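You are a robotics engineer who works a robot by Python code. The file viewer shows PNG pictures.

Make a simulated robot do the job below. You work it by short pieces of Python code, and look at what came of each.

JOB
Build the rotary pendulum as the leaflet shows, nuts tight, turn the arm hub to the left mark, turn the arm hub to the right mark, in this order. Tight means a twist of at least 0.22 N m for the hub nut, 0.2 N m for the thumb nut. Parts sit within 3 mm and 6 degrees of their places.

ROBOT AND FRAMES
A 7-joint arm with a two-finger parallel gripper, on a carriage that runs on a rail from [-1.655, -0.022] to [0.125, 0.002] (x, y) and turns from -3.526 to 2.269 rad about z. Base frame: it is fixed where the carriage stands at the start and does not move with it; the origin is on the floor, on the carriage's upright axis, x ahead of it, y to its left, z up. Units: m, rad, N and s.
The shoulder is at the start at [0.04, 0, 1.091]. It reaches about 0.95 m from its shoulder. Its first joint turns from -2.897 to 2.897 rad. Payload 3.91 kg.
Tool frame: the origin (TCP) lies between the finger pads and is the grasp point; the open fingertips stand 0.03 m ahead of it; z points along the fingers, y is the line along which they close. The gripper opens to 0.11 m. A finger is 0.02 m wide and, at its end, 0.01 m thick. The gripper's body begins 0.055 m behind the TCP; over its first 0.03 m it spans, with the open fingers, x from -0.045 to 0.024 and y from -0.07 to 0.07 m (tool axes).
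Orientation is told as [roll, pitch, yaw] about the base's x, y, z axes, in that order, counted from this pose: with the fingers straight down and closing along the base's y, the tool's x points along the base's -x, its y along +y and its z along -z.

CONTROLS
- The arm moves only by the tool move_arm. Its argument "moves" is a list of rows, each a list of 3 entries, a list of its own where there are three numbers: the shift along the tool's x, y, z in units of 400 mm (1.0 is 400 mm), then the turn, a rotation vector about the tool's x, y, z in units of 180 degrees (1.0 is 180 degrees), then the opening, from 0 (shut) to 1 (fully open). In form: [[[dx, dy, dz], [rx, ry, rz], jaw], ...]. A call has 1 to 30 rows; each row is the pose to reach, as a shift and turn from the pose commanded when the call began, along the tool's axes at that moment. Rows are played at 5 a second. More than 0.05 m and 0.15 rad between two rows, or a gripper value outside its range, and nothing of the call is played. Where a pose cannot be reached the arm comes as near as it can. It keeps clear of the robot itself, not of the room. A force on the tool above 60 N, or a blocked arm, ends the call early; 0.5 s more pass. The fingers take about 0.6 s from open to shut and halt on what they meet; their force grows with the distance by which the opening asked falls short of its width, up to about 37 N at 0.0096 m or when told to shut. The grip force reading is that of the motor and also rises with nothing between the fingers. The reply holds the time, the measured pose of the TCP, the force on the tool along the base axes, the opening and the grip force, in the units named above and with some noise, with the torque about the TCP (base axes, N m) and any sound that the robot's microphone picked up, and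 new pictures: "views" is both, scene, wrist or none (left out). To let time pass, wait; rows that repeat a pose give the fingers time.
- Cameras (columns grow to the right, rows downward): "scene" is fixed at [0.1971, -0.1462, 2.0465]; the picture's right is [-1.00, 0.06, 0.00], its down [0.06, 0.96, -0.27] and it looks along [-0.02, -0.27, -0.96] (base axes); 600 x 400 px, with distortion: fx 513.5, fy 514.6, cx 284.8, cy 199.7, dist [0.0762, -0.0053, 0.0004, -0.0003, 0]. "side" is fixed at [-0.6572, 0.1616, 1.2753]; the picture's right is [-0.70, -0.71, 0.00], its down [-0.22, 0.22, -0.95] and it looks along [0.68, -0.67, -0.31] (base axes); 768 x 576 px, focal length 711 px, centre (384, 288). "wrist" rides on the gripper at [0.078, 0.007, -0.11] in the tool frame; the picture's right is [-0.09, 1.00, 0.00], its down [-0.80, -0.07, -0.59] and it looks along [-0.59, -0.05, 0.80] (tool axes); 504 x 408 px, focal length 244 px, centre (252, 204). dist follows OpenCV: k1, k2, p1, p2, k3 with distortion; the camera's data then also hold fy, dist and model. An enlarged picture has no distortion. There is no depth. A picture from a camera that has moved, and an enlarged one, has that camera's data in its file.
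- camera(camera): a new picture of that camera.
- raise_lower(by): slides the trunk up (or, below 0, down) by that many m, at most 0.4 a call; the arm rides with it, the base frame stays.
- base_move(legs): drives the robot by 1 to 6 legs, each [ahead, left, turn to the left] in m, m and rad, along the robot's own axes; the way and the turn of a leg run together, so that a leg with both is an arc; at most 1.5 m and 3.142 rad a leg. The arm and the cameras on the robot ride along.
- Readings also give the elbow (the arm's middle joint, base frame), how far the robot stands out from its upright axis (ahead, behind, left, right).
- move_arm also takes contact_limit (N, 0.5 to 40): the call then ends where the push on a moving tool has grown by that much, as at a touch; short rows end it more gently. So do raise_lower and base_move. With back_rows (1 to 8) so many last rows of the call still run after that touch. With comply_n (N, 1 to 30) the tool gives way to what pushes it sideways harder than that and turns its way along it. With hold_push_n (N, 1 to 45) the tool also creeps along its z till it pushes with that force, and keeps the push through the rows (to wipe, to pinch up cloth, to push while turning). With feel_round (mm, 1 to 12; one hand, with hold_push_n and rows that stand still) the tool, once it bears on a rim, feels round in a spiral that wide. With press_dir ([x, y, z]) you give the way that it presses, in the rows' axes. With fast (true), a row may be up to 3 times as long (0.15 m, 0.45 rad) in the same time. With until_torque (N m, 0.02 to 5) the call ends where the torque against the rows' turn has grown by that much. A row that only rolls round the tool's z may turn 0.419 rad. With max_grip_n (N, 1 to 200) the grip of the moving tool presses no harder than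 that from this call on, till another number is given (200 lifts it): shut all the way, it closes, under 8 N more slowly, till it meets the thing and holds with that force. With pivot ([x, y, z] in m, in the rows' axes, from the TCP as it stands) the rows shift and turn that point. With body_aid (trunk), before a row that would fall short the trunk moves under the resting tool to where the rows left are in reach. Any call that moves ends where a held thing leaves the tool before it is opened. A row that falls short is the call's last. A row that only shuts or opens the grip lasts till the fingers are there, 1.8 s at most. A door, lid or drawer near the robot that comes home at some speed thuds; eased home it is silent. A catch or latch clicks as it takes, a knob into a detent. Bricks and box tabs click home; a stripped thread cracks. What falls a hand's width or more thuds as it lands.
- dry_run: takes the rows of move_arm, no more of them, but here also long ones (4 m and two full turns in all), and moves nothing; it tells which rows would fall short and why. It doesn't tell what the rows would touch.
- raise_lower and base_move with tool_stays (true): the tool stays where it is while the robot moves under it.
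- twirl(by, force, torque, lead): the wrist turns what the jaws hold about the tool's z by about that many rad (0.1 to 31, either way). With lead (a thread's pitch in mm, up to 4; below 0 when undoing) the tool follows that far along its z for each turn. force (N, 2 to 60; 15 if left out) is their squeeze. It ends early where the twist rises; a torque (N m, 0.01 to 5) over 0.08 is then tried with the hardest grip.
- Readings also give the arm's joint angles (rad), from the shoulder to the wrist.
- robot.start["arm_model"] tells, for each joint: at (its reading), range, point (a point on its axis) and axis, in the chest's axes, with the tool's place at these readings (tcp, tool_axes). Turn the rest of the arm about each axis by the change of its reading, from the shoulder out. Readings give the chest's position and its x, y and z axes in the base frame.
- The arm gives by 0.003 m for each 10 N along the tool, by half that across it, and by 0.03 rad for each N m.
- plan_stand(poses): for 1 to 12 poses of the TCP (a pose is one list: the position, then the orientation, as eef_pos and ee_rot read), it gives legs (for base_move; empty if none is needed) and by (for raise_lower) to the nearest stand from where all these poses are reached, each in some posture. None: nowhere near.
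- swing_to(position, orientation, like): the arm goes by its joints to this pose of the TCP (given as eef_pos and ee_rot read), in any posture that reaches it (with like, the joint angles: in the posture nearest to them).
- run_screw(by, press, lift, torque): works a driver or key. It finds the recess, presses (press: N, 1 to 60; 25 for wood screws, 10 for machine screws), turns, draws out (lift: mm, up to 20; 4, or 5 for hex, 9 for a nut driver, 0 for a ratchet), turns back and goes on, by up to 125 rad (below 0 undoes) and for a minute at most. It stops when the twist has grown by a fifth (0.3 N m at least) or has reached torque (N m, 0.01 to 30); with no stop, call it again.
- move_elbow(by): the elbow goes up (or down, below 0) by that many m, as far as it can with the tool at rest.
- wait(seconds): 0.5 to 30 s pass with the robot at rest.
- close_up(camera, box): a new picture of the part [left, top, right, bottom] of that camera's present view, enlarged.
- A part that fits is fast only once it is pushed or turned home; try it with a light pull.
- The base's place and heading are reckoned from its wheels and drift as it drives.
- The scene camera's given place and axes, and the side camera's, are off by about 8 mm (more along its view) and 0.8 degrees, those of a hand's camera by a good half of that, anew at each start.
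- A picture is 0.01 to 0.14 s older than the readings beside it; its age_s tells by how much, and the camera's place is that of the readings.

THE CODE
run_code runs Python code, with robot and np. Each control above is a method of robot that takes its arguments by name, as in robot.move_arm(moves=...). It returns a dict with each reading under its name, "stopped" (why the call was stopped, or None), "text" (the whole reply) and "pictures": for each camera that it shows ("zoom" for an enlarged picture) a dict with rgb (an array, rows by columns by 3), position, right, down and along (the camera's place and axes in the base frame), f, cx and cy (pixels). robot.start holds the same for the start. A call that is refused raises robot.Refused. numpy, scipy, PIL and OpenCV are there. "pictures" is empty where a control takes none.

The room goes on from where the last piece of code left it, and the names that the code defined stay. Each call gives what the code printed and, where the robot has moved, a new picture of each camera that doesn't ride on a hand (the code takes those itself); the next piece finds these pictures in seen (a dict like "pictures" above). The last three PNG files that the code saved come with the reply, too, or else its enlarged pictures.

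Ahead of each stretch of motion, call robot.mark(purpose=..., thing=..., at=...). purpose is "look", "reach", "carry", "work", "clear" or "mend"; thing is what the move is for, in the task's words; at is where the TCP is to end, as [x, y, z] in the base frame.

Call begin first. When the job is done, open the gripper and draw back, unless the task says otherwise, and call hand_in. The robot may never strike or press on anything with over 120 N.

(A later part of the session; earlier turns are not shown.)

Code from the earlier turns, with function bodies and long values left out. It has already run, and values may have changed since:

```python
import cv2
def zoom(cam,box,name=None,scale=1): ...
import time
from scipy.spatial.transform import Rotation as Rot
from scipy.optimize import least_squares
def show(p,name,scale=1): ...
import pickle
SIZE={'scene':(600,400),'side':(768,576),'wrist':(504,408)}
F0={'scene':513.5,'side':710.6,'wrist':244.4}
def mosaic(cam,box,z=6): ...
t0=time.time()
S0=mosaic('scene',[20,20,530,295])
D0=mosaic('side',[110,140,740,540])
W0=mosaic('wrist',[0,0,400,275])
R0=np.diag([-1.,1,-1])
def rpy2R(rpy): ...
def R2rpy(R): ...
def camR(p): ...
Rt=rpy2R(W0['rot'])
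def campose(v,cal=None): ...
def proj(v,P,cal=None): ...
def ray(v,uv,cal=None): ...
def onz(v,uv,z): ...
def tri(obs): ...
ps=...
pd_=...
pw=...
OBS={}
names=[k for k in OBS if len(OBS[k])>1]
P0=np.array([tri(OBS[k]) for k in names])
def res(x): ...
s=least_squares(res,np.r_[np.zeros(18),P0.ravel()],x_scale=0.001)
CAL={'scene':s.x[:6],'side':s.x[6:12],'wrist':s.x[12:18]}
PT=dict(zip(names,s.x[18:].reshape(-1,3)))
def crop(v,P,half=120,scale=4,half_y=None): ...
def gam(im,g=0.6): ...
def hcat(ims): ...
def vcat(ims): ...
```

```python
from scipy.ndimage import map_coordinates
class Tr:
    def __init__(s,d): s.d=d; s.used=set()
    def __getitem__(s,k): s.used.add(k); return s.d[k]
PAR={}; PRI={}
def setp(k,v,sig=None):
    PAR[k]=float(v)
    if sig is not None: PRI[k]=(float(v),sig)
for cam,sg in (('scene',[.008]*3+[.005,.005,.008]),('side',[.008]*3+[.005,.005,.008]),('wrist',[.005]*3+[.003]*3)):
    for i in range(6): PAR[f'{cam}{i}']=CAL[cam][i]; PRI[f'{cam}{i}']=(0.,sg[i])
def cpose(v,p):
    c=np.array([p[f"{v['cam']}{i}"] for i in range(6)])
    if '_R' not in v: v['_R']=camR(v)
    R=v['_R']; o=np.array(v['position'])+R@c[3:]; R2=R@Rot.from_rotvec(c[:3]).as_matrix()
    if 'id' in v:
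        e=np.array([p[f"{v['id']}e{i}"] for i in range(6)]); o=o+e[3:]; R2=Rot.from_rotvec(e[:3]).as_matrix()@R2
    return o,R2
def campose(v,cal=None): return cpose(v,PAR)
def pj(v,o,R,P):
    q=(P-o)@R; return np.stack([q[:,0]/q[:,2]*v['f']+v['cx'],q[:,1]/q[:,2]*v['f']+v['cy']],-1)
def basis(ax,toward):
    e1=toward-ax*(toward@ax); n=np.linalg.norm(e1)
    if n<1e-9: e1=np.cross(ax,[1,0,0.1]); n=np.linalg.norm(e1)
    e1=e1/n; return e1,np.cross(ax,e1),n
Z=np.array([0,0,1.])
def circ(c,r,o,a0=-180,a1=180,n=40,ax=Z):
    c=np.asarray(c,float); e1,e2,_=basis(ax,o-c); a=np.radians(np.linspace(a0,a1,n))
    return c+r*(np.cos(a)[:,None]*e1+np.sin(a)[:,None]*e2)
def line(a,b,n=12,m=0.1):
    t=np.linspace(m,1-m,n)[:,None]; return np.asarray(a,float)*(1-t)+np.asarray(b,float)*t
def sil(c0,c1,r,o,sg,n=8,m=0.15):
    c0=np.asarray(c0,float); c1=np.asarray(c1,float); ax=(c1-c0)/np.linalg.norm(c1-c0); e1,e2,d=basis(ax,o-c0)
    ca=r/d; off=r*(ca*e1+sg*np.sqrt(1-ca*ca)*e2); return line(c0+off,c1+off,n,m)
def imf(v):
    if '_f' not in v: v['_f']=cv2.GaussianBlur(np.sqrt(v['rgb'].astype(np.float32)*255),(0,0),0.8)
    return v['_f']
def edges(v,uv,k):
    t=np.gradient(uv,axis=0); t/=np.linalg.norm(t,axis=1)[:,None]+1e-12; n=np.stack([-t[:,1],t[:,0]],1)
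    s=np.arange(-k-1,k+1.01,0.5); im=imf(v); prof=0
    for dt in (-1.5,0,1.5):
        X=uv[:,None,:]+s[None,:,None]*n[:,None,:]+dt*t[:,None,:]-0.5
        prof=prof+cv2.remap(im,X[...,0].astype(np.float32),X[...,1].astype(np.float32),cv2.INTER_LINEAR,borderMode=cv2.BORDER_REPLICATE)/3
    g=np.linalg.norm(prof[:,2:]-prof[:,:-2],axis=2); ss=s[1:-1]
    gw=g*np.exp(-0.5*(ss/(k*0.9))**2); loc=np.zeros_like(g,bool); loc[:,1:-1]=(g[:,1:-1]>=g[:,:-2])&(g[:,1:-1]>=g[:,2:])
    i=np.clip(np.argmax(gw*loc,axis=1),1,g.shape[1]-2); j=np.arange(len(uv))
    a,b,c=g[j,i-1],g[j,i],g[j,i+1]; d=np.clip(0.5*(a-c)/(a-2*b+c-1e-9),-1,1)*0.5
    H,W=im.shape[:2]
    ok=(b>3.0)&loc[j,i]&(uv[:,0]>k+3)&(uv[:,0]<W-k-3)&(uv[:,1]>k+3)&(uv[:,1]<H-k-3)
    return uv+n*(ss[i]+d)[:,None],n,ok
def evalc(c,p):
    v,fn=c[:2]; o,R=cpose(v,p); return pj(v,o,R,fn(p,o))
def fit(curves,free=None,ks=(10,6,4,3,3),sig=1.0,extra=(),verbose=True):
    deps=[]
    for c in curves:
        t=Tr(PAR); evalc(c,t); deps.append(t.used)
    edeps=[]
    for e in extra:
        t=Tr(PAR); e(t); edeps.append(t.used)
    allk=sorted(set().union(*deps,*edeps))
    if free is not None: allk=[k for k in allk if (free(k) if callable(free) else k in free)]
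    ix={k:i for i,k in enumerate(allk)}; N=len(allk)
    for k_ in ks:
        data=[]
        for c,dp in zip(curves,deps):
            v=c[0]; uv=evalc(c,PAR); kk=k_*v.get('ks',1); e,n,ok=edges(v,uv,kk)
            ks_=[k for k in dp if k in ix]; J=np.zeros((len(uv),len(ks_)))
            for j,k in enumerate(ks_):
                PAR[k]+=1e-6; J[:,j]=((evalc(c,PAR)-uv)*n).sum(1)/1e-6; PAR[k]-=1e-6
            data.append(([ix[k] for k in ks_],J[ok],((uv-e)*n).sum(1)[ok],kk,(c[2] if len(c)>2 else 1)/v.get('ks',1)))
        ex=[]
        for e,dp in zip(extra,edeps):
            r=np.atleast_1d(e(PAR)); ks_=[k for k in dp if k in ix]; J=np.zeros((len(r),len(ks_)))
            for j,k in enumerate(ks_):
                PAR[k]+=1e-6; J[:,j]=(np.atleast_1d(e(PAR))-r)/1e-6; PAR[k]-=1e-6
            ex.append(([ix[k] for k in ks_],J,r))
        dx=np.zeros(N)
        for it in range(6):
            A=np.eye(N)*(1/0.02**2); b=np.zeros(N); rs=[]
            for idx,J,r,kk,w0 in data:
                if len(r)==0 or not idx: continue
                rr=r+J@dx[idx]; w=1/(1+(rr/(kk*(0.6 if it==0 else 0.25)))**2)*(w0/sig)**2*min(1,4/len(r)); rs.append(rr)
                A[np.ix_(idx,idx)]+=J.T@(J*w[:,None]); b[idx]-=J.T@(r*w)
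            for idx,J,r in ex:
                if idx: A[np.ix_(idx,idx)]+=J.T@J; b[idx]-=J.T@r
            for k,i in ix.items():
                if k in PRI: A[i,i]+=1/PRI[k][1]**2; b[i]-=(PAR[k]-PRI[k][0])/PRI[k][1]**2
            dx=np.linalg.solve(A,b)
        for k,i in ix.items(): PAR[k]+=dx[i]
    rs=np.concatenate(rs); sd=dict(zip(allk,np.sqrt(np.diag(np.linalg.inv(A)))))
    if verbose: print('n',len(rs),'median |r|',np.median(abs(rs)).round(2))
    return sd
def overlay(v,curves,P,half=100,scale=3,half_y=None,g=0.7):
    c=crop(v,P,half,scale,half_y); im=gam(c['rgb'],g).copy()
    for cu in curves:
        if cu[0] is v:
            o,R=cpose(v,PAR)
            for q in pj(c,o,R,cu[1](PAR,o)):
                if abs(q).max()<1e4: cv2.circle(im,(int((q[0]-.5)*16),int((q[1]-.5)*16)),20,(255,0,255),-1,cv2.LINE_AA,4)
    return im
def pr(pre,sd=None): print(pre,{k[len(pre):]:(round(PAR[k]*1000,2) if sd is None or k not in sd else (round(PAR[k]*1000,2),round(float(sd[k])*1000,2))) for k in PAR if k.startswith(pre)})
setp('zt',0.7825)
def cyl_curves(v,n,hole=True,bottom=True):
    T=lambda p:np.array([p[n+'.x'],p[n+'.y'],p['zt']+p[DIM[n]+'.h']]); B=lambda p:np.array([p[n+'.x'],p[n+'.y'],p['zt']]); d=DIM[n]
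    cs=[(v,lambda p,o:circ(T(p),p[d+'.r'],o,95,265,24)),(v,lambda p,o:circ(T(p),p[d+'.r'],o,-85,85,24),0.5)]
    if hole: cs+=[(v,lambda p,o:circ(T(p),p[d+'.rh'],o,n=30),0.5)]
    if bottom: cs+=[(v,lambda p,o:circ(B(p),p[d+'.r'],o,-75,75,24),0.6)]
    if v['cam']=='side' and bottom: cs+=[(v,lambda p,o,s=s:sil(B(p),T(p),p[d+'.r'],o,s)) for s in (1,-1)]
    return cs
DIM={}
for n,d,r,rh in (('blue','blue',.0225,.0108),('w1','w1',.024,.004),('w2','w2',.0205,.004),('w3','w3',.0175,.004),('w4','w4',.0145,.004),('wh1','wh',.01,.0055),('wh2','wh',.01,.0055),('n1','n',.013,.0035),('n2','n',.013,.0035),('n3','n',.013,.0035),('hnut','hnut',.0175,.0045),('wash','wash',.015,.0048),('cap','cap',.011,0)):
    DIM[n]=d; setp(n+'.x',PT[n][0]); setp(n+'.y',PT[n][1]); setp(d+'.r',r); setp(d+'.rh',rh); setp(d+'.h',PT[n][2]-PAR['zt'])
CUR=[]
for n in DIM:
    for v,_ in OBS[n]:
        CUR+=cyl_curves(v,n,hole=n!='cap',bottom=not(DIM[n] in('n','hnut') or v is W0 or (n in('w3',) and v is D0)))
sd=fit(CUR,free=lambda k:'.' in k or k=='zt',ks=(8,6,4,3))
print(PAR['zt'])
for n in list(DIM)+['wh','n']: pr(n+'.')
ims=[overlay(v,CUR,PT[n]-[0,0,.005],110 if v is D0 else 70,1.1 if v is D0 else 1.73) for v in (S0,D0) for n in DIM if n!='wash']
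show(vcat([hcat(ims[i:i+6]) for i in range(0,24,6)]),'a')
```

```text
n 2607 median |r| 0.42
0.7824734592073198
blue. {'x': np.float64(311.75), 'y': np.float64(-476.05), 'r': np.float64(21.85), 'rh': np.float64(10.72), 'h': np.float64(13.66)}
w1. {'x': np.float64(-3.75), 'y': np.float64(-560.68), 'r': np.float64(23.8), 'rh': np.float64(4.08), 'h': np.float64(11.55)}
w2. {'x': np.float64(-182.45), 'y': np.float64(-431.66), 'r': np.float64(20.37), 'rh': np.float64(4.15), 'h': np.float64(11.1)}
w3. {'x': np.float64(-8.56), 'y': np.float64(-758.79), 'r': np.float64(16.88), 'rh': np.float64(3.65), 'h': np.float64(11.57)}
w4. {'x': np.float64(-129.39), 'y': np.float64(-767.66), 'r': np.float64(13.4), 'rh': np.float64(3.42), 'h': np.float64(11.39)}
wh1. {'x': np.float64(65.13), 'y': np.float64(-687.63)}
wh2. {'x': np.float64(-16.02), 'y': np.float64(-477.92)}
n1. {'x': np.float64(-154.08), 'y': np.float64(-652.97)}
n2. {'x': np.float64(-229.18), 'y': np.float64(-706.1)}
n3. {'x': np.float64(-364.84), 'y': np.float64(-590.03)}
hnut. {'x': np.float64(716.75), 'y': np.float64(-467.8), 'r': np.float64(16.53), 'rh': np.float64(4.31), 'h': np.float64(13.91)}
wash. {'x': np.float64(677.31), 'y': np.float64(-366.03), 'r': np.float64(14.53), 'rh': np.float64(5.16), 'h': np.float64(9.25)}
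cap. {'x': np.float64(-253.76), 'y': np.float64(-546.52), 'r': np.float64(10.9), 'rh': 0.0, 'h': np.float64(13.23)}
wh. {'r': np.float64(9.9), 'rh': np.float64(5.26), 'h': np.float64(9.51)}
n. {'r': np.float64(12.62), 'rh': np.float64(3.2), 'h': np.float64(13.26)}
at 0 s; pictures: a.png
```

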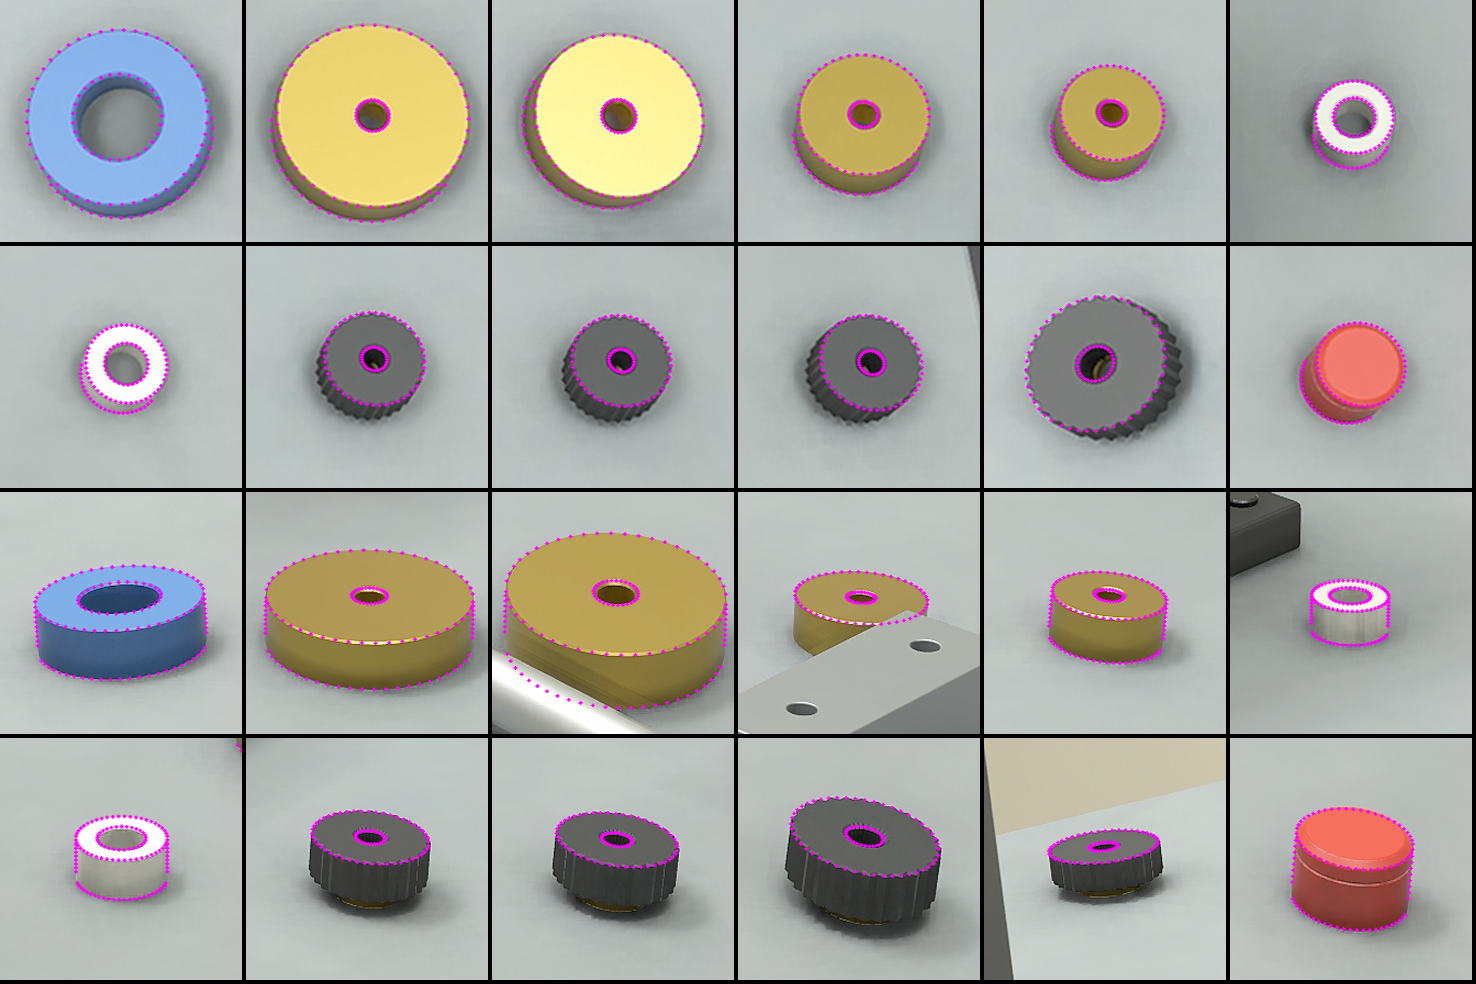

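```python
def pr(pre,sd=None): print(pre,{k[len(pre):]:(round(float(PAR[k])*1000,2) if sd is None or k not in sd else (round(float(PAR[k])*1000,2),round(float(sd[k])*1000,2))) for k in PAR if k.startswith(pre)})
def fr(p,n,z0='zt'):
    a=p[n+'.a']; c,s=np.cos(a),np.sin(a); x,y,z=p[n+'.x'],p[n+'.y'],p[z0]
    return lambda u,w,h: np.array([x+c*u-s*w,y+s*u+c*w,z+h])
# stand: u along the pointer (+y), w to its left (-x)
setp('st.x',.1964); setp('st.y',-.6275); setp('st.a',np.pi/2+0.021); setp('st.z',0.9575); setp('st.hp',.0795)
setp('hub.rf',.024); setp('hub.hf',.012); setp('hub.rc',.01); setp('hub.hc',.040); setp('hub.hs',.0495); setp('hub.ht',.081); setp('hub.su',.0075); setp('hub.sw',.005); setp('hub.rt',.003);setp('hub.rs',.004)
def plate_curves(v,which=(0,1,2,3),seg={}):
    cs=[]; C=[(1,-1),(1,1),(-1,1),(-1,-1)]  # 0: near edge, 1: right edge, 2: far, 3: left
    for i in which:
        a,b=C[i],C[(i+1)%4]; t0,t1=seg.get(i,(0.03,0.97))
        def f(p,o,a=a,b=b,t0=t0,t1=t1):
            F=fr(p,'st','st.z'); h=p['st.hp']; A=F(a[0]*h,a[1]*h,0); B=F(b[0]*h,b[1]*h,0); return line(A+(B-A)*t0,A+(B-A)*t1,30,0)
        cs.append((v,f))
    return cs
def HP(p,h): return np.array([p['st.x'],p['st.y'],p['st.z']+h])
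def hub_curves(v,low=True):
    cs=[]
    if v['cam']!='scene':
        for s in (1,-1):
            if low: cs+=[(v,lambda p,o,s=s:sil(HP(p,p['hub.hf']+.008),HP(p,p['hub.hc']),p['hub.rc'],o,s))]
            cs+=[(v,lambda p,o,s=s:sil(HP(p,p['hub.hs']+.004),HP(p,p['hub.ht']),p['hub.rs'],o,s,16),0.5)]
            if low and v['cam']=='side': cs+=[(v,lambda p,o,s=s:sil(HP(p,.003),HP(p,p['hub.hf']),p['hub.rf'],o,s))]
    if low:
        cs+=[(v,lambda p,o:circ(HP(p,p['hub.hf']),p['hub.rc'],o,-70,70,16))]
        for s in (1,-1): cs+=[(v,lambda p,o,s=s:circ(HP(p,p['hub.hf']-.0006),p['hub.rf'],o,s*95,s*150,12),0.5)]
    cs+=[(v,lambda p,o:circ(HP(p,p['hub.ht']),p['hub.rt'],o,n=20) if v['cam']!='side' else circ(HP(p,p['hub.ht']),p['hub.rt'],o,120,240,10))]
    return cs
CUR2=plate_curves(S0,(1,2,3))+plate_curves(S0,(0,))+plate_curves(D0,(0,1,2),{2:(0.03,0.45)})+plate_curves(W0,(0,3),{0:(.02,.25),3:(.55,.98)})+hub_curves(S0)+hub_curves(D0)
# arm bar: u toward the two studs
d=PT['sA']-PT['sC']; setp('bar.a',np.arctan2(d[1],d[0])); hc=onz(S0,(433*2,421*2),0.7925); setp('bar.x',hc[0]); setp('bar.y',hc[1])
F=fr(PAR,'bar'); u=(F(1,0,0)-F(0,0,0)); 
for k in ('sA','sB','sC','pinF','pinN'): print(k,((PT[k]-F(0,0,0))@u).round(4),((PT[k]-F(0,0,0))@np.cross(Z,u)).round(4),PT[k][2]-PAR['zt'])
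for uv in ((264,446),(272,484),(571,364),(580,401),(423,415),(441,411),(444,425),(425,429)):
    q=onz(S0,np.array(uv)*2,0.7925)-F(0,0,0); print((q@u).round(4),(q@np.cross(Z,u)).round(4))
for uv in ((1011,241),(1046,239),(1057,329),(1021,332)): print(onz(S0,np.array(uv)*2,0.8125))
print(tri([(S0,(1046*2,393*2)),(D0,(838/.4,603/.4))]))
sd=fit(CUR2,free=lambda k:'.' in k,ks=(8,6,4,3)); pr('st.'); pr('hub.')
show(hcat([overlay(S0,CUR2,HP(PAR,0),260,1.5),overlay(D0,CUR2,HP(PAR,0.02),420,1.0,400)]),'a')
```

```text
sA 0.1244 -0.0001 0.05703018317215003
sB 0.074 0.0004 0.056934337376962185
sC -0.1005 -0.0001 0.07505417510515522
pinF 0.0426 -0.0078 0.01649083926423156
pinN 0.0423 0.0081 0.0168546233856538
0.1435 -0.0185
0.1437 0.0168
-0.1265 -0.0174
-0.1255 0.0178
0.007 -0.0077
-0.0086 -0.0069
-0.0082 0.0062
0.0082 0.0051
[-0.046  -0.7265  0.8125]
[-0.0768 -0.7264  0.8125]
[-0.0768 -0.6418  0.8125]
[-0.0456 -0.641   0.8125]
[-0.0633 -0.5887  0.7978]
n 438 median |r| 0.52
st. {'x': 196.71, 'y': -627.25, 'a': 1583.12, 'z': 958.06, 'hp': 79.5}
hub. {'rf': 23.89, 'hf': 12.34, 'rc': 9.92, 'hc': 40.0, 'hs': 49.5, 'ht': 78.47, 'su': 7.5, 'sw': 5.0, 'rt': 4.3, 'rs': 3.65}
at 0 s; pictures: a.png
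```

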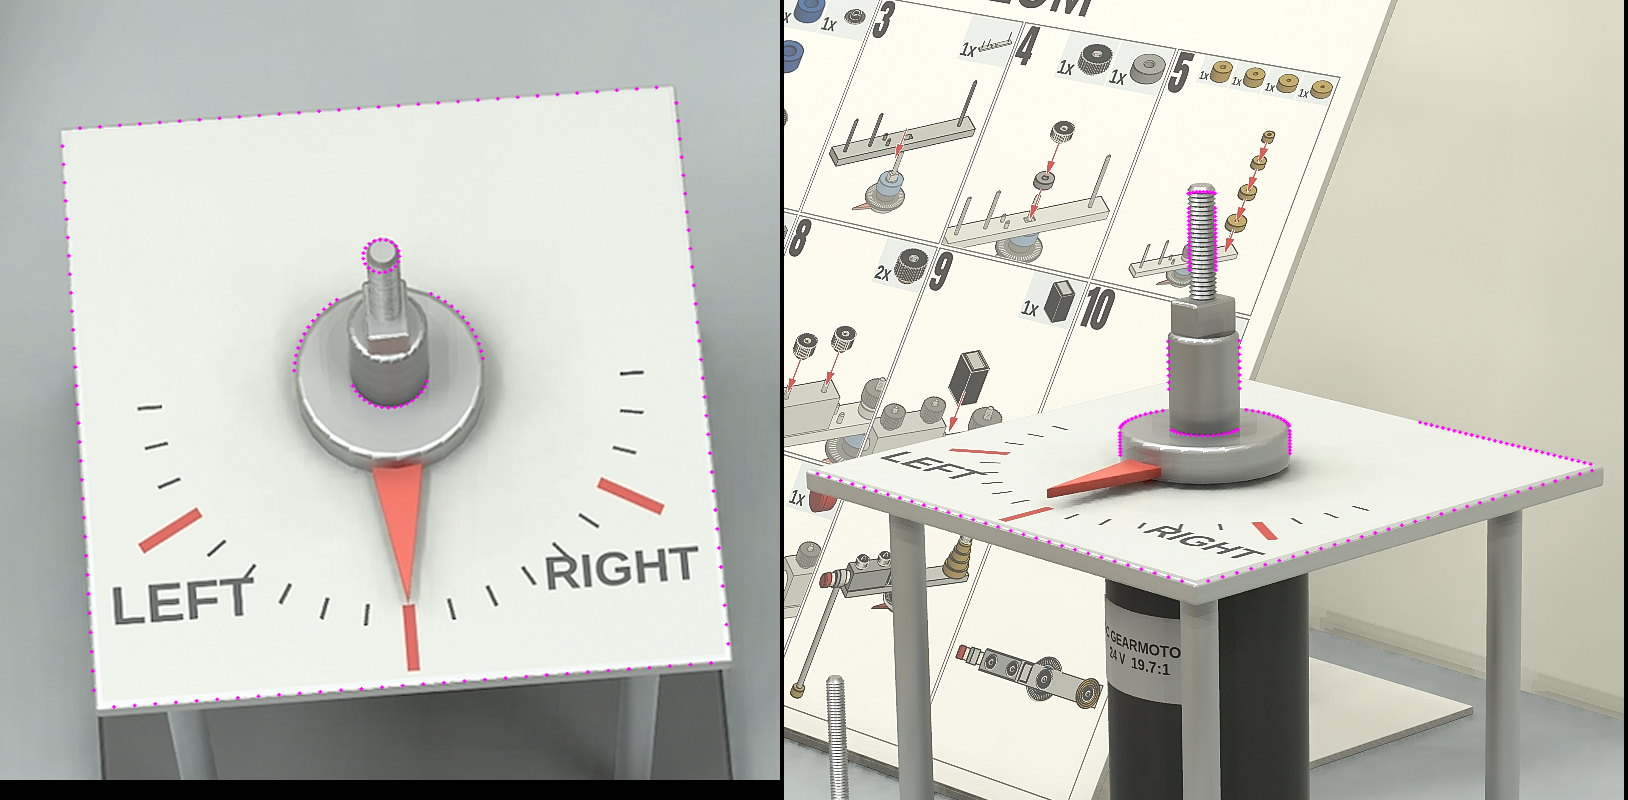

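```python
setp('mk.r0',.0585); setp('mk.r1',.075); setp('mk.w',.0015); setp('mk.a',np.radians(60)); setp('st.a',np.pi/2+0.016)
def mark_curves(v,which=(-1,0,1)):
    cs=[]
    for m in which:
        def G(p,r,w,m=m):
            a=p['st.a']+m*p['mk.a']; return np.array([p['st.x']+r*np.cos(a)-w*np.sin(a),p['st.y']+r*np.sin(a)+w*np.cos(a),p['st.z']])
        for s in (1,-1): cs.append((v,lambda p,o,G=G,s=s:line(G(p,p['mk.r0'],s*p['mk.w']),G(p,p['mk.r1'],s*p['mk.w']),10),1.5))
        for k in ('mk.r0','mk.r1'): cs.append((v,lambda p,o,G=G,k=k:line(G(p,p[k],p['mk.w']),G(p,p[k],-p['mk.w']),3,0.35),1.0))
    return cs
for k,x in dict(l1=.144,l2=.126,hw=.018,t=.010,hu=.008,hv=.0058,uA=.1245,uB=.0745,uC=-.1,hA=.057,hC=.075,rs=.0028,rt=.0022,uP=.0425,wP=.008,hP=.0167,rP=.003).items(): setp('B.'+k,x)
def bar_curves(v,n='bar',z0='zt',studs='ABC',edges_='LRFNH',pins=True,sb={}):
    cs=[]; Ff=lambda p:fr(p,n,z0)
    def seg(a,b,N=24,m=0.04,w=1): cs.append((v,lambda p,o:line(Ff(p)(*a(p)),Ff(p)(*b(p)),N,m),w))
    for s,c in ((1,'L'),(-1,'R')):
        if c in edges_:
            seg(lambda p,s=s:(0.005,s*p['B.hw'],p['B.t']),lambda p,s=s:(p['B.l1'],s*p['B.hw'],p['B.t']))
            seg(lambda p,s=s:(-0.005,s*p['B.hw'],p['B.t']),lambda p,s=s:(-p['B.l2'],s*p['B.hw'],p['B.t']))
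    if 'N' in edges_: seg(lambda p:(p['B.l1'],p['B.hw'],p['B.t']),lambda p:(p['B.l1'],-p['B.hw'],p['B.t']),10)
    if 'F' in edges_: seg(lambda p:(-p['B.l2'],p['B.hw'],p['B.t']),lambda p:(-p['B.l2'],-p['B.hw'],p['B.t']),10)
    if 'H' in edges_:
        for s in (1,-1):
            seg(lambda p,s=s:(s*p['B.hu'],p['B.hv'],p['B.t']),lambda p,s=s:(s*p['B.hu'],-p['B.hv'],p['B.t']),6,.15)
            seg(lambda p,s=s:(p['B.hu'],s*p['B.hv'],p['B.t']),lambda p,s=s:(-p['B.hu'],s*p['B.hv'],p['B.t']),6,.15)
    for S in studs:
        u='B.u'+S; h='B.hC' if S=='C' else 'B.hA'
        for s in (1,-1): cs.append((v,lambda p,o,s=s,u=u,h=h,S=S:sil(Ff(p)(p[u],0,sb.get(S,p['B.t'])),Ff(p)(p[u],0,p[h]),p['B.rs'],o,s,16,0.08),0.7))
        cs.append((v,lambda p,o,u=u,h=h:circ(Ff(p)(p[u],0,p[h]),p['B.rt'],o,125,235,8),0.7))
    if pins:
        for s in (1,-1): cs.append((v,lambda p,o,s=s:circ(Ff(p)(p['B.uP'],s*p['B.wP'],p['B.t']),p['B.rP'],o,-80,80,10),0.7))
    return cs
setp('blk.x',-.0613); setp('blk.y',-.6863); setp('blk.a',np.pi/2+0.012)
for k,x in dict(l1=.045,l2=.040,hw=.0155,h=.030,d=.025,rh=.004,zs=.015,rs=.005,ls=.0975).items(): setp('K.'+k,x)
def blk_curves(v,n='blk',z0='zt',edges_='LRFN',shaft=True,holes=True):
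    cs=[]; Ff=lambda p:fr(p,n,z0)
    def seg(a,b,N=20,m=0.06,w=1): cs.append((v,lambda p,o:line(Ff(p)(*a(p)),Ff(p)(*b(p)),N,m),w))
    for s,c in ((1,'L'),(-1,'R')):
        if c in edges_: seg(lambda p,s=s:(-p['K.l2'],s*p['K.hw'],p['K.h']),lambda p,s=s:(p['K.l1'],s*p['K.hw'],p['K.h']),w=.5)
    if 'N' in edges_: seg(lambda p:(p['K.l1'],p['K.hw'],p['K.h']),lambda p:(p['K.l1'],-p['K.hw'],p['K.h']),10,w=.5)
    if 'F' in edges_: seg(lambda p:(-p['K.l2'],p['K.hw'],p['K.h']),lambda p:(-p['K.l2'],-p['K.hw'],p['K.h']),10,w=.5)
    if holes:
        for s in (1,-1): cs.append((v,lambda p,o,s=s:circ(Ff(p)(s*p['K.d'],0,p['K.h']),p['K.rh'],o,n=24),1.5))
    if shaft:
        for s in (1,-1): cs.append((v,lambda p,o,s=s:sil(Ff(p)(p['K.l1']+.008,0,p['K.zs']),Ff(p)(p['K.ls'],0,p['K.zs']),p['K.rs'],o,s,16,0.08),0.7))
    return cs
# sensor label
cs_=[onz(S0,proj(S0,PT['sens']-[0,0,.015]).astype(int)-80+np.array(q)/3,PT['sens'][2]) for q in ((218,114),(309,158),(218,328),(123,283))]
d=(cs_[0]+cs_[1]-cs_[2]-cs_[3]); setp('sen.a',np.arctan2(d[1],d[0])); m=np.mean(cs_,0); setp('sen.x',m[0]); setp('sen.y',m[1]); setp('SE.h',PT['sens'][2]-PAR['zt']); setp('SE.l',np.linalg.norm(d)/4); setp('SE.w',np.linalg.norm(cs_[0]-cs_[1])/2)
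def sen_curves(v,n='sen',z0='zt'):
    cs=[]; Ff=lambda p:fr(p,n,z0)
    for s in (1,-1):
        cs.append((v,lambda p,o,s=s:line(Ff(p)(s*p['SE.l'],p['SE.w'],p['SE.h']),Ff(p)(s*p['SE.l'],-p['SE.w'],p['SE.h']),8,.15),1.5))
        cs.append((v,lambda p,o,s=s:line(Ff(p)(p['SE.l'],s*p['SE.w'],p['SE.h']),Ff(p)(-p['SE.l'],s*p['SE.w'],p['SE.h']),12,.1),1.5))
    return cs
setp('enc.x',PT['enc'][0]); setp('enc.y',PT['enc'][1])
for k,x in dict(r=.036,t=.003,rb=.0165,h=.0145,rh=.0107).items(): setp('E.'+k,x)
def enc_curves(v):
    C=lambda p,h:np.array([p['enc.x'],p['enc.y'],p['zt']+h])
    cs=[(v,lambda p,o:circ(C(p,p['E.t']),p['E.r'],o,92,268 ,40)),(v,lambda p,o:circ(C(p,0),p['E.r'],o,-85,85,40),.6),(v,lambda p,o:circ(C(p,p['E.h']),p['E.rh'],o,n=30))]
    if v['cam']=='side': cs+=[(v,lambda p,o:circ(C(p,p['E.h']),p['E.rb'],o,n=30))]+[(v,lambda p,o,s=s:sil(C(p,p['E.t']),C(p,p['E.h']),p['E.rb'],o,s)) for s in (1,-1)]
    else: cs+=[(v,lambda p,o:circ(C(p,p['E.h']),p['E.rb'],o,-80,80,n=20))]
    return cs
setp('hub.ht',.0808); setp('hub.rt',.003)
CUR2=mark_curves(S0)+mark_curves(D0)+mark_curves(W0,(-1,))+hub_curves(S0)[:-1]+hub_curves(D0)
CUR3=bar_curves(S0)+bar_curves(D0,edges_='LRH')+bar_curves(W0,studs='BC',edges_='LRFH')+blk_curves(S0)+blk_curves(D0)+sum([sen_curves(v) for v in (S0,D0,W0)],[])+enc_curves(D0)+enc_curves(W0)
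sd=fit(CUR2+CUR3,free=lambda k:'.' in k,ks=(6,5,4,3))
sd=fit(CUR+CUR2+CUR3,ks=(4,3,3,2.5))
for k in ('st.','mk.','hub.','bar.','B.','blk.','K.','sen.','SE.','enc.','E.','zt','scene','side','wrist'): pr(k,sd)
A=CUR2+CUR3; bc=fr(PAR,'bar')(0,0,.02); kc=fr(PAR,'blk')(0.02,0,.02); ec=[PAR['enc.x'],PAR['enc.y'],.79]
show(vcat([hcat([overlay(S0,A,bc,360,1.1,160),overlay(D0,A,bc,360,1.1,180)]),hcat([overlay(W0,A,bc,300,.8,360),overlay(S0,A,kc,80,1.6,180),overlay(D0,A,kc,220,1.8,160)])]),'a')
show(vcat([hcat([overlay(S0,A,HP(PAR,0),240,1.5),overlay(D0,A,HP(PAR,0.03),280,1.5,240)]),hcat([overlay(D0,A,ec,140,2,90),overlay(W0,A,ec,90,2),overlay(W0,A,PT['sens'],60,3)])]),'b')
```

```text
n 1770 median |r| 0.3
n 4369 median |r| 0.23
st. {'x': (194.54, 2.43), 'y': (-626.36, 2.74), 'a': (1586.33, 2.96), 'z': (958.74, 3.17), 'hp': 79.5}
mk. {'r0': (58.32, 0.31), 'r1': (75.95, 0.39), 'w': (1.48, 0.04), 'a': (1046.56, 1.78)}
hub. {'rf': (23.86, 0.15), 'hf': (11.7, 0.16), 'rc': (9.91, 0.11), 'hc': (40.0, 20.0), 'hs': (49.5, 20.0), 'ht': (80.57, 0.84), 'su': 7.5, 'sw': 5.0, 'rt': (2.66, 2.8), 'rs': (3.67, 0.21)}
bar. {'a': (220.24, 2.92), 'x': (459.59, 2.94), 'y': (-599.3, 2.94)}
B. {'l1': (144.3, 0.76), 'l2': (124.59, 0.64), 'hw': (18.02, 0.12), 't': (9.61, 0.26), 'hu': (8.54, 0.1), 'hv': (5.81, 0.11), 'uA': (124.73, 0.66), 'uB': (74.89, 0.41), 'uC': (-99.76, 0.52), 'hA': (55.72, 0.48), 'hC': (75.24, 0.53), 'rs': (2.89, 0.07), 'rt': (2.35, 0.25), 'uP': (42.92, 0.32), 'wP': (7.99, 0.21), 'hP': 16.7, 'rP': (2.77, 0.17)}
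blk. {'x': (-63.82, 2.7), 'y': (-685.34, 2.95), 'a': (1587.36, 3.61)}
K. {'l1': (44.87, 0.47), 'l2': (39.65, 0.49), 'hw': (15.77, 0.24), 'h': (29.45, 0.24), 'd': (24.95, 0.17), 'rh': (3.53, 0.08), 'zs': (14.7, 0.26), 'rs': (4.89, 0.12), 'ls': (97.5, 20.0)}
sen. {'a': (-2087.84, 7.93), 'x': (426.48, 2.72), 'y': (-461.14, 2.56)}
SE. {'h': (31.93, 0.28), 'l': (13.03, 0.08), 'w': (7.05, 0.07)}
enc. {'x': (526.5, 3.02), 'y': (-412.68, 2.62)}
E. {'r': (35.82, 0.28), 't': (2.48, 0.44), 'rb': (16.79, 0.13), 'h': (13.26, 0.32), 'rh': (10.3, 0.22)}
zt {'': (783.14, 3.79)}
scene {'0': (-10.39, 1.4), '1': (8.57, 1.3), '2': (7.55, 2.68), '3': (1.36, 2.3), '4': (1.71, 2.4), '5': (2.12, 4.15)}
side {'0': (-7.0, 0.66), '1': (1.86, 2.66), '2': (2.22, 1.03), '3': (2.46, 3.18), '4': (-2.68, 3.0), '5': (-2.07, 4.64)}
wrist {'0': (2.85, 1.45), '1': (3.9, 2.1), '2': (0.04, 2.41), '3': (0.21, 2.2), '4': (0.52, 2.27), '5': (1.07, 2.36)}
at 0 s; pictures: a.png, b.png
```

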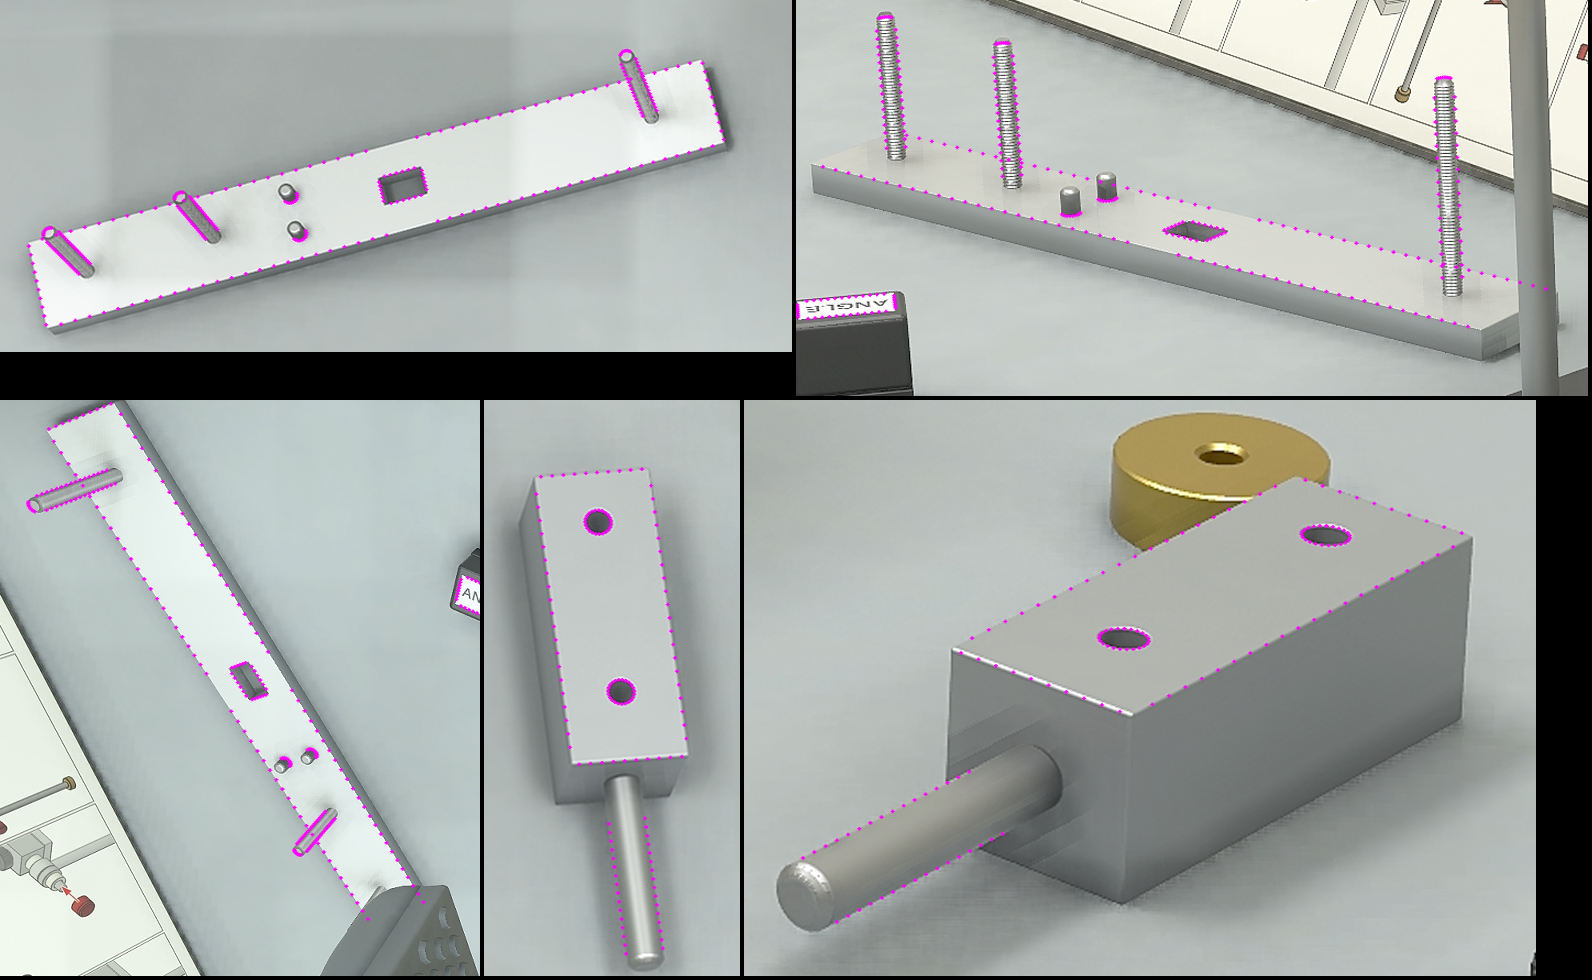

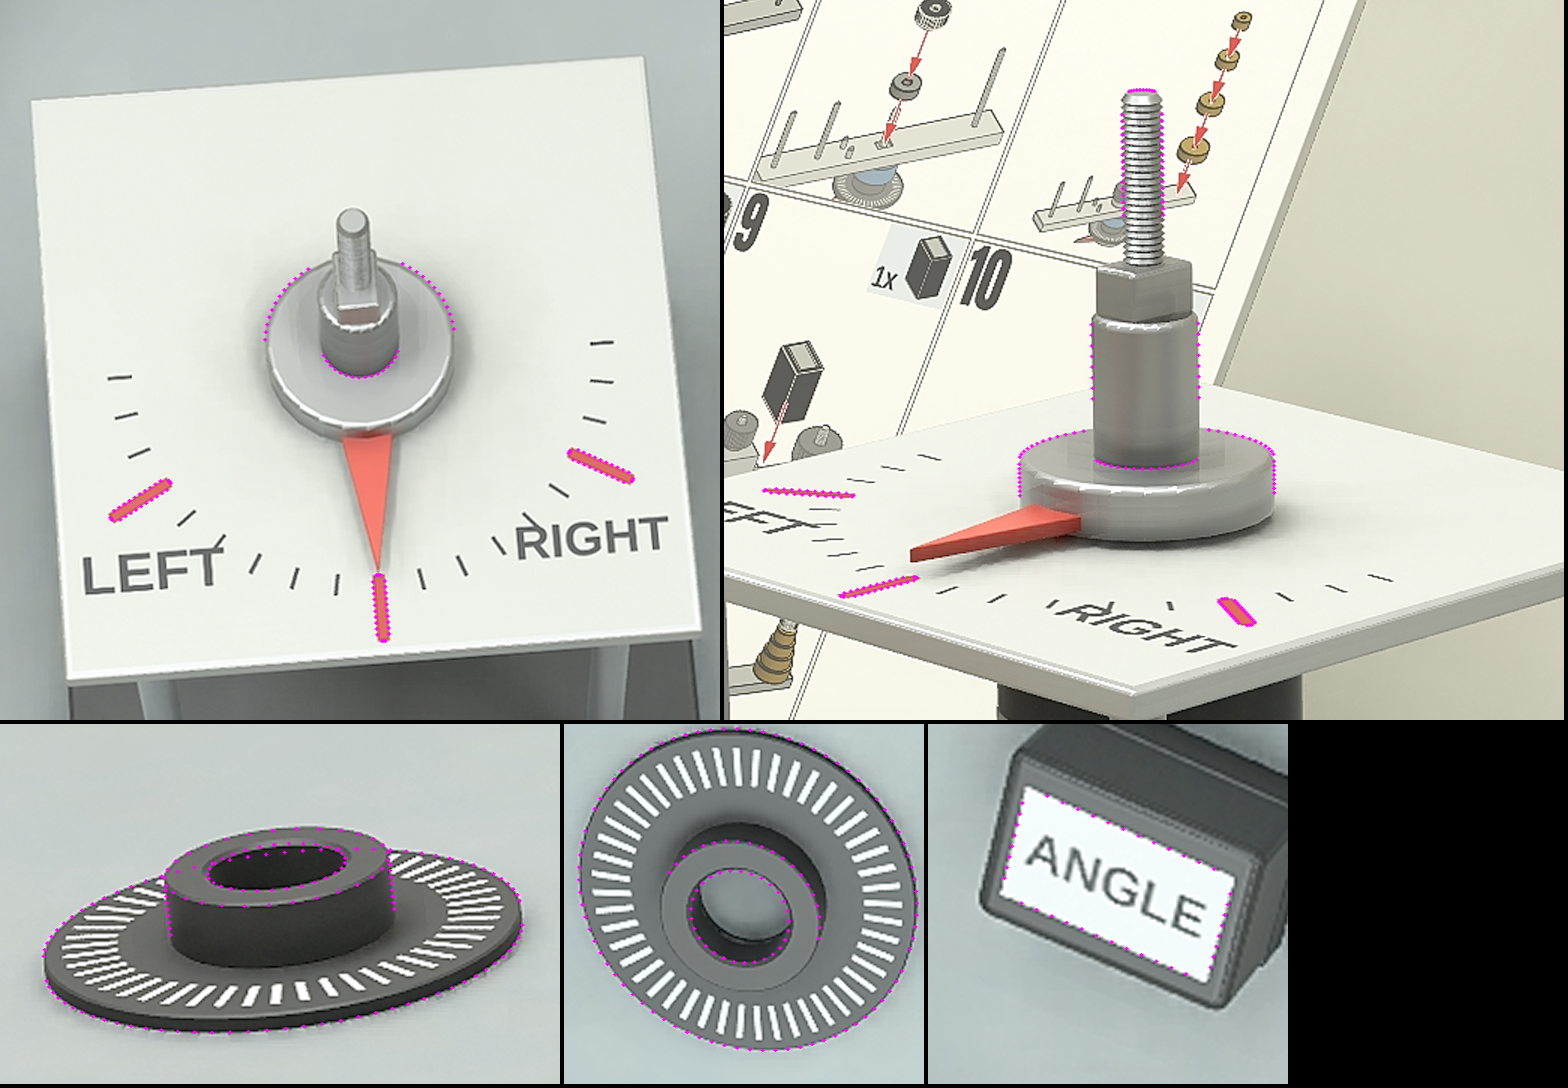

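```python
from scipy.spatial.transform import Slerp
AM=robot.start['arm_model']
Rs=Rot.from_matrix(np.array(AM['tool_axes']).T).as_matrix()
CMD=[np.array([0.3655,-0.2741,1.2743]),R0.copy(),0.11]
MT_p=Rs.T@(W0['position']-CMD[0]); MT_R=Rs.T@camR(W0)
def toolpose(v):
    R=camR(v)@MT_R.T; return np.array(v['position'])-R@MT_p,R
def Ryaw(a): return rpy2R([0,0,a])
def fk(q,chest=np.array([0,0,1.0907])):
    R=np.eye(3); t=np.zeros(3); pts=[]
    for qi,a0,p,ax in zip(q,AM['at'],AM['point'],AM['axis']):
        p=np.array(p); ax=np.array(ax)/np.linalg.norm(ax); pts.append(R@p+t+chest)
        Ri=Rot.from_rotvec(ax*(qi-a0)).as_matrix(); t=t+R@(p-Ri@p); R=R@Ri
    return R@np.array(AM['tcp'])+t+chest,R@Rs,np.array(pts)
def plan(wps,vmax=0.046,wmax=0.14,acc=0.4,blend=0.05,start=None):
    """wps: (pos,R,width[,blend]); rounded corners, eased ends. Returns absolute poses, one a row."""
    st=start or CMD
    P=[np.array(st[0])]+[np.array(w[0],float) for w in wps]; RR=[st[1]]+[w[1] for w in wps]; J=[st[2]]+[w[2] for w in wps]
    n=len(wps); B=[0]+[(w[3] if len(w)>3 else blend) for w in wps]
    L=[max(np.linalg.norm(P[i+1]-P[i]),1e-6) for i in range(n)]
    def at(i,t): return P[i]*(1-t)+P[i+1]*t
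    pts=[];us=[]
    fa=[0 if i==0 else min(B[i]/L[i],0.5 if i<n-1 else 0.9) for i in range(n)]; fb=[0 if i==n-1 else min(B[i+1]/L[i],0.5 if i>0 else 0.9) for i in range(n)]
    for i in range(n):
        for t in np.linspace(fa[i],1-fb[i],60,endpoint=(i==n-1)): pts.append(at(i,t)); us.append(i+t)
        if i<n-1:
            a,b,c=at(i,1-fb[i]),P[i+1],at(i+1,fa[i+1])
            for t in np.linspace(0,1,40,endpoint=False):
                pts.append((1-t)**2*a+2*t*(1-t)*b+t*t*c); us.append((1-t)**2*(i+1-fb[i])+2*t*(1-t)*(i+1)+t*t*(i+1+fa[i+1]))
    pts=np.array(pts); us=np.clip(us,0,n); sl=Slerp(np.arange(n+1),Rot.from_matrix(np.array(RR))); rs=sl(us)
    dm=np.maximum(np.linalg.norm(np.diff(pts,axis=0),axis=1)/vmax,(rs[1:]*rs[:-1].inv()).magnitude()/wmax)+1e-9
    m=np.r_[0,np.cumsum(dm)]; M=m[-1]
    ta=min(1/acc,np.sqrt(M/acc)); vp=acc*ta; T=2*ta+(M-vp*ta)/vp; N=max(1,int(np.ceil(T-1e-6)))
    out=[]
    for k in range(1,N+1):
        t=T*k/N; s=0.5*acc*t*t if t<ta else (M-0.5*acc*(T-t)**2 if t>T-ta else 0.5*vp*ta+vp*(t-ta))
        u=min(np.interp(s,m,us),n)
        out.append((np.array([np.interp(s,m,pts[:,j]) for j in range(3)]),sl([u]).as_matrix()[0],float(np.interp(u,np.arange(n+1),J))))
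    return out
def torows(poses,ref=None):
    p0,R_=(ref or CMD)[:2]
    return [[[float(x) for x in R_.T@(p-p0)/0.4],[float(x) for x in Rot.from_matrix(R_.T@R).as_rotvec()/np.pi],float(np.clip(j/0.11,0,1))] for p,R,j in poses]
LOG=[]
def rep(r):
    global LAST; LAST=r; LOG.append({k:v for k,v in r.items() if k!='pictures'})
    e=np.array(r['eef_pos']); R=rpy2R(r['ee_rot'])
    print(f"t={r['time']} stop={r['stopped']} pos={e} rpy={r['ee_rot']} F={r['wrist_force']} T={r['wrist_torque']} w={r['width']} g={r['grasp_force']} q={r['joint angles']} chest={r['chest position'][2]}")
    print('   off cmd mm',((e-CMD[0])*1000).round(1),'mrad',(Rot.from_matrix(R@CMD[1].T).as_rotvec()*1000).round(1))
    std=('time','eef_pos','ee_rot','wrist_force','wrist_torque','width','grasp_force','joint angles','elbow','trunk travel','robot x','stands out','chest')
    for l in r['text'].split('\n'):
        if not l.startswith(std): print('   >>',l)
def play(poses,sync=None,**kw):
    global CMD
    assert len(poses)<=30,len(poses)
    r=robot.move_arm(moves=torows(poses),**kw)
    CMD=[poses[-1][0].copy(),poses[-1][1].copy(),poses[-1][2]]
    rep(r)
    if r['stopped'] or sync: 
        v=robot.camera(camera='wrist')['pictures']['wrist']; CMD[0],CMD[1]=toolpose(v)
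    return r
def dry(poses): print(len(poses),'rows:',robot.dry_run(moves=torows(poses))['text'])
def here():
    return toolpose(robot.camera(camera='wrist')['pictures']['wrist'])
tgt=np.array([PAR['enc.x'],PAR['enc.y'],0.868])
ps_=plan([(tgt+[0,0,0.08],Ryaw(-1.1),0.06),(tgt,Ryaw(-1.2),0.056)],blend=0.07)
dry(ps_)
robot.mark(purpose='reach',thing='encoder disc',at=[tgt[0],tgt[1],0.818])
r=play(ps_)
p,R=here(); print(p,R2rpy(R),CMD[0]); print(fk(r['joint angles'],np.array(r['chest position']))[0])
show(robot.camera(camera='wrist')['pictures']['wrist'],'a',2)
```

```text
14 rows: every row is in reach
t=3.6 stop=None pos=[ 0.5274 -0.411   0.867 ] rpy=[-0.002, -0.002, -1.203] F=[0.2, 0.5, -0.4] T=[0.02, 0.0, 0.01] w=0.0562 g=0.0 q=[0.689, 0.974, -0.019, 1.288, 0.017, 0.878, 0.49] chest=1.0903
   off cmd mm [ 0.9  1.7 -1. ] mrad [-2.6  1.1 -3. ]
   >> joints allow a turn about the tool's z of: [2.967, -4.014]
[ 0.5262 -0.411   0.8673] [-0.0006 -0.0011 -1.2006] [ 0.5265 -0.4127  0.868 ]
[ 0.5281 -0.4119  0.8673]
at 4 s; pictures: scene, side, a.png
```

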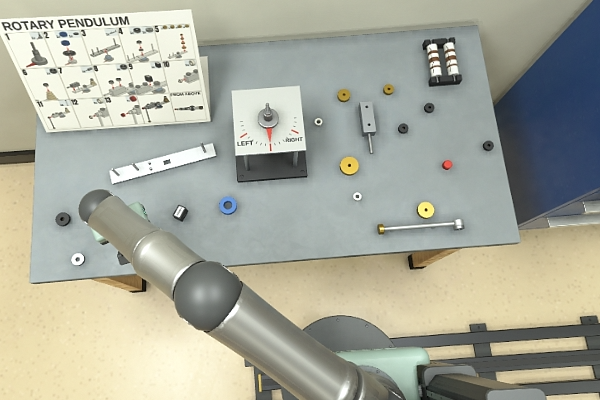

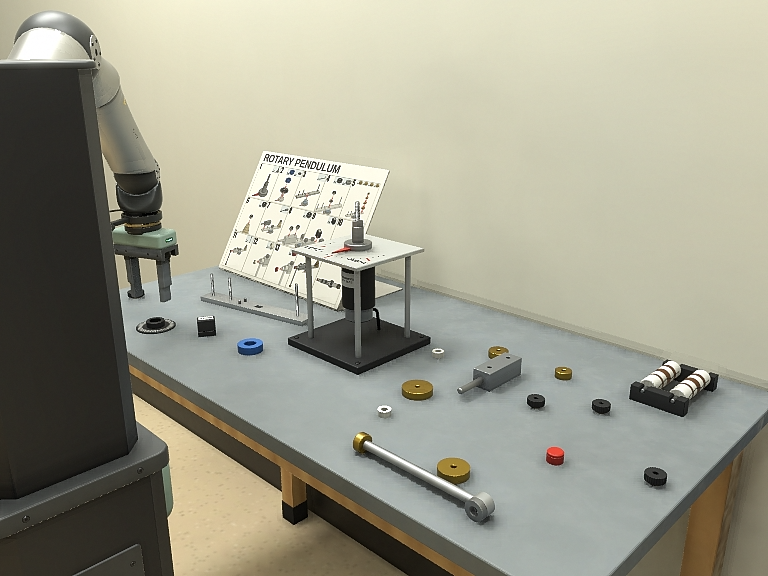

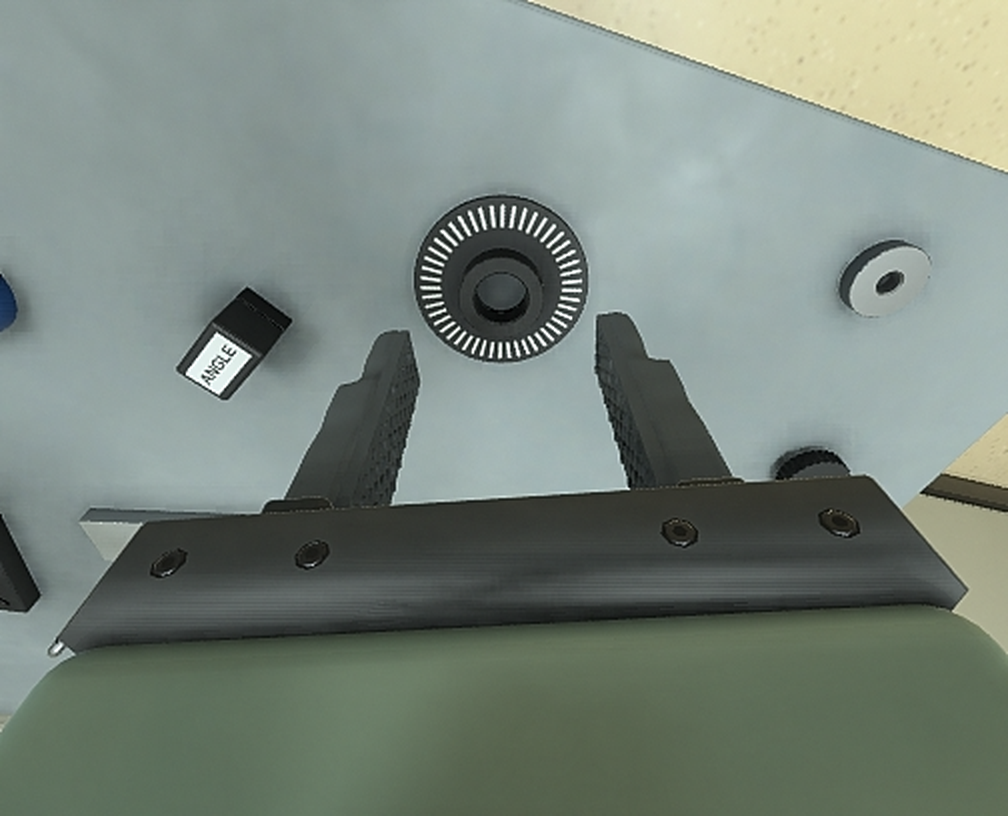

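```python
for i in range(3):
    p,R=here(); print(p,R2rpy(R)); time.sleep(0.5)
NV=[0]
def tag(v,sp=0.0002,sr=0.0007):
    NV[0]+=1; v['id']=f'V{NV[0]}_'
    for i in range(6): setp(f"{v['id']}e{i}",0,sr if i<3 else sp)
    return v
def wshot(box=(0,60,504,275),z=4):
    v=mosaic('wrist',list(box),z); v['w']=LAST['width']; v['eef']=np.array(LAST['eef_pos']); v['cmd']=[np.copy(x) for x in CMD]; return tag(v)
tag(W0); W0['w']=0.11
W1=wshot((0,80,504,275),4); print(W1['n'])
D1=mosaic('side',[110,235,238,331]); 
show(gam(W1['rgb']),'a',0.8); show(gam(D1['rgb']),'b',2)
```

```text
[ 0.5262 -0.411   0.8673] [-0.0006 -0.0011 -1.2006]
[ 0.5262 -0.411   0.8673] [-0.0006 -0.0011 -1.2006]
[ 0.5262 -0.411   0.8673] [-0.0006 -0.0011 -1.2006]
15
at 4 s; pictures: a.png, b.png
```

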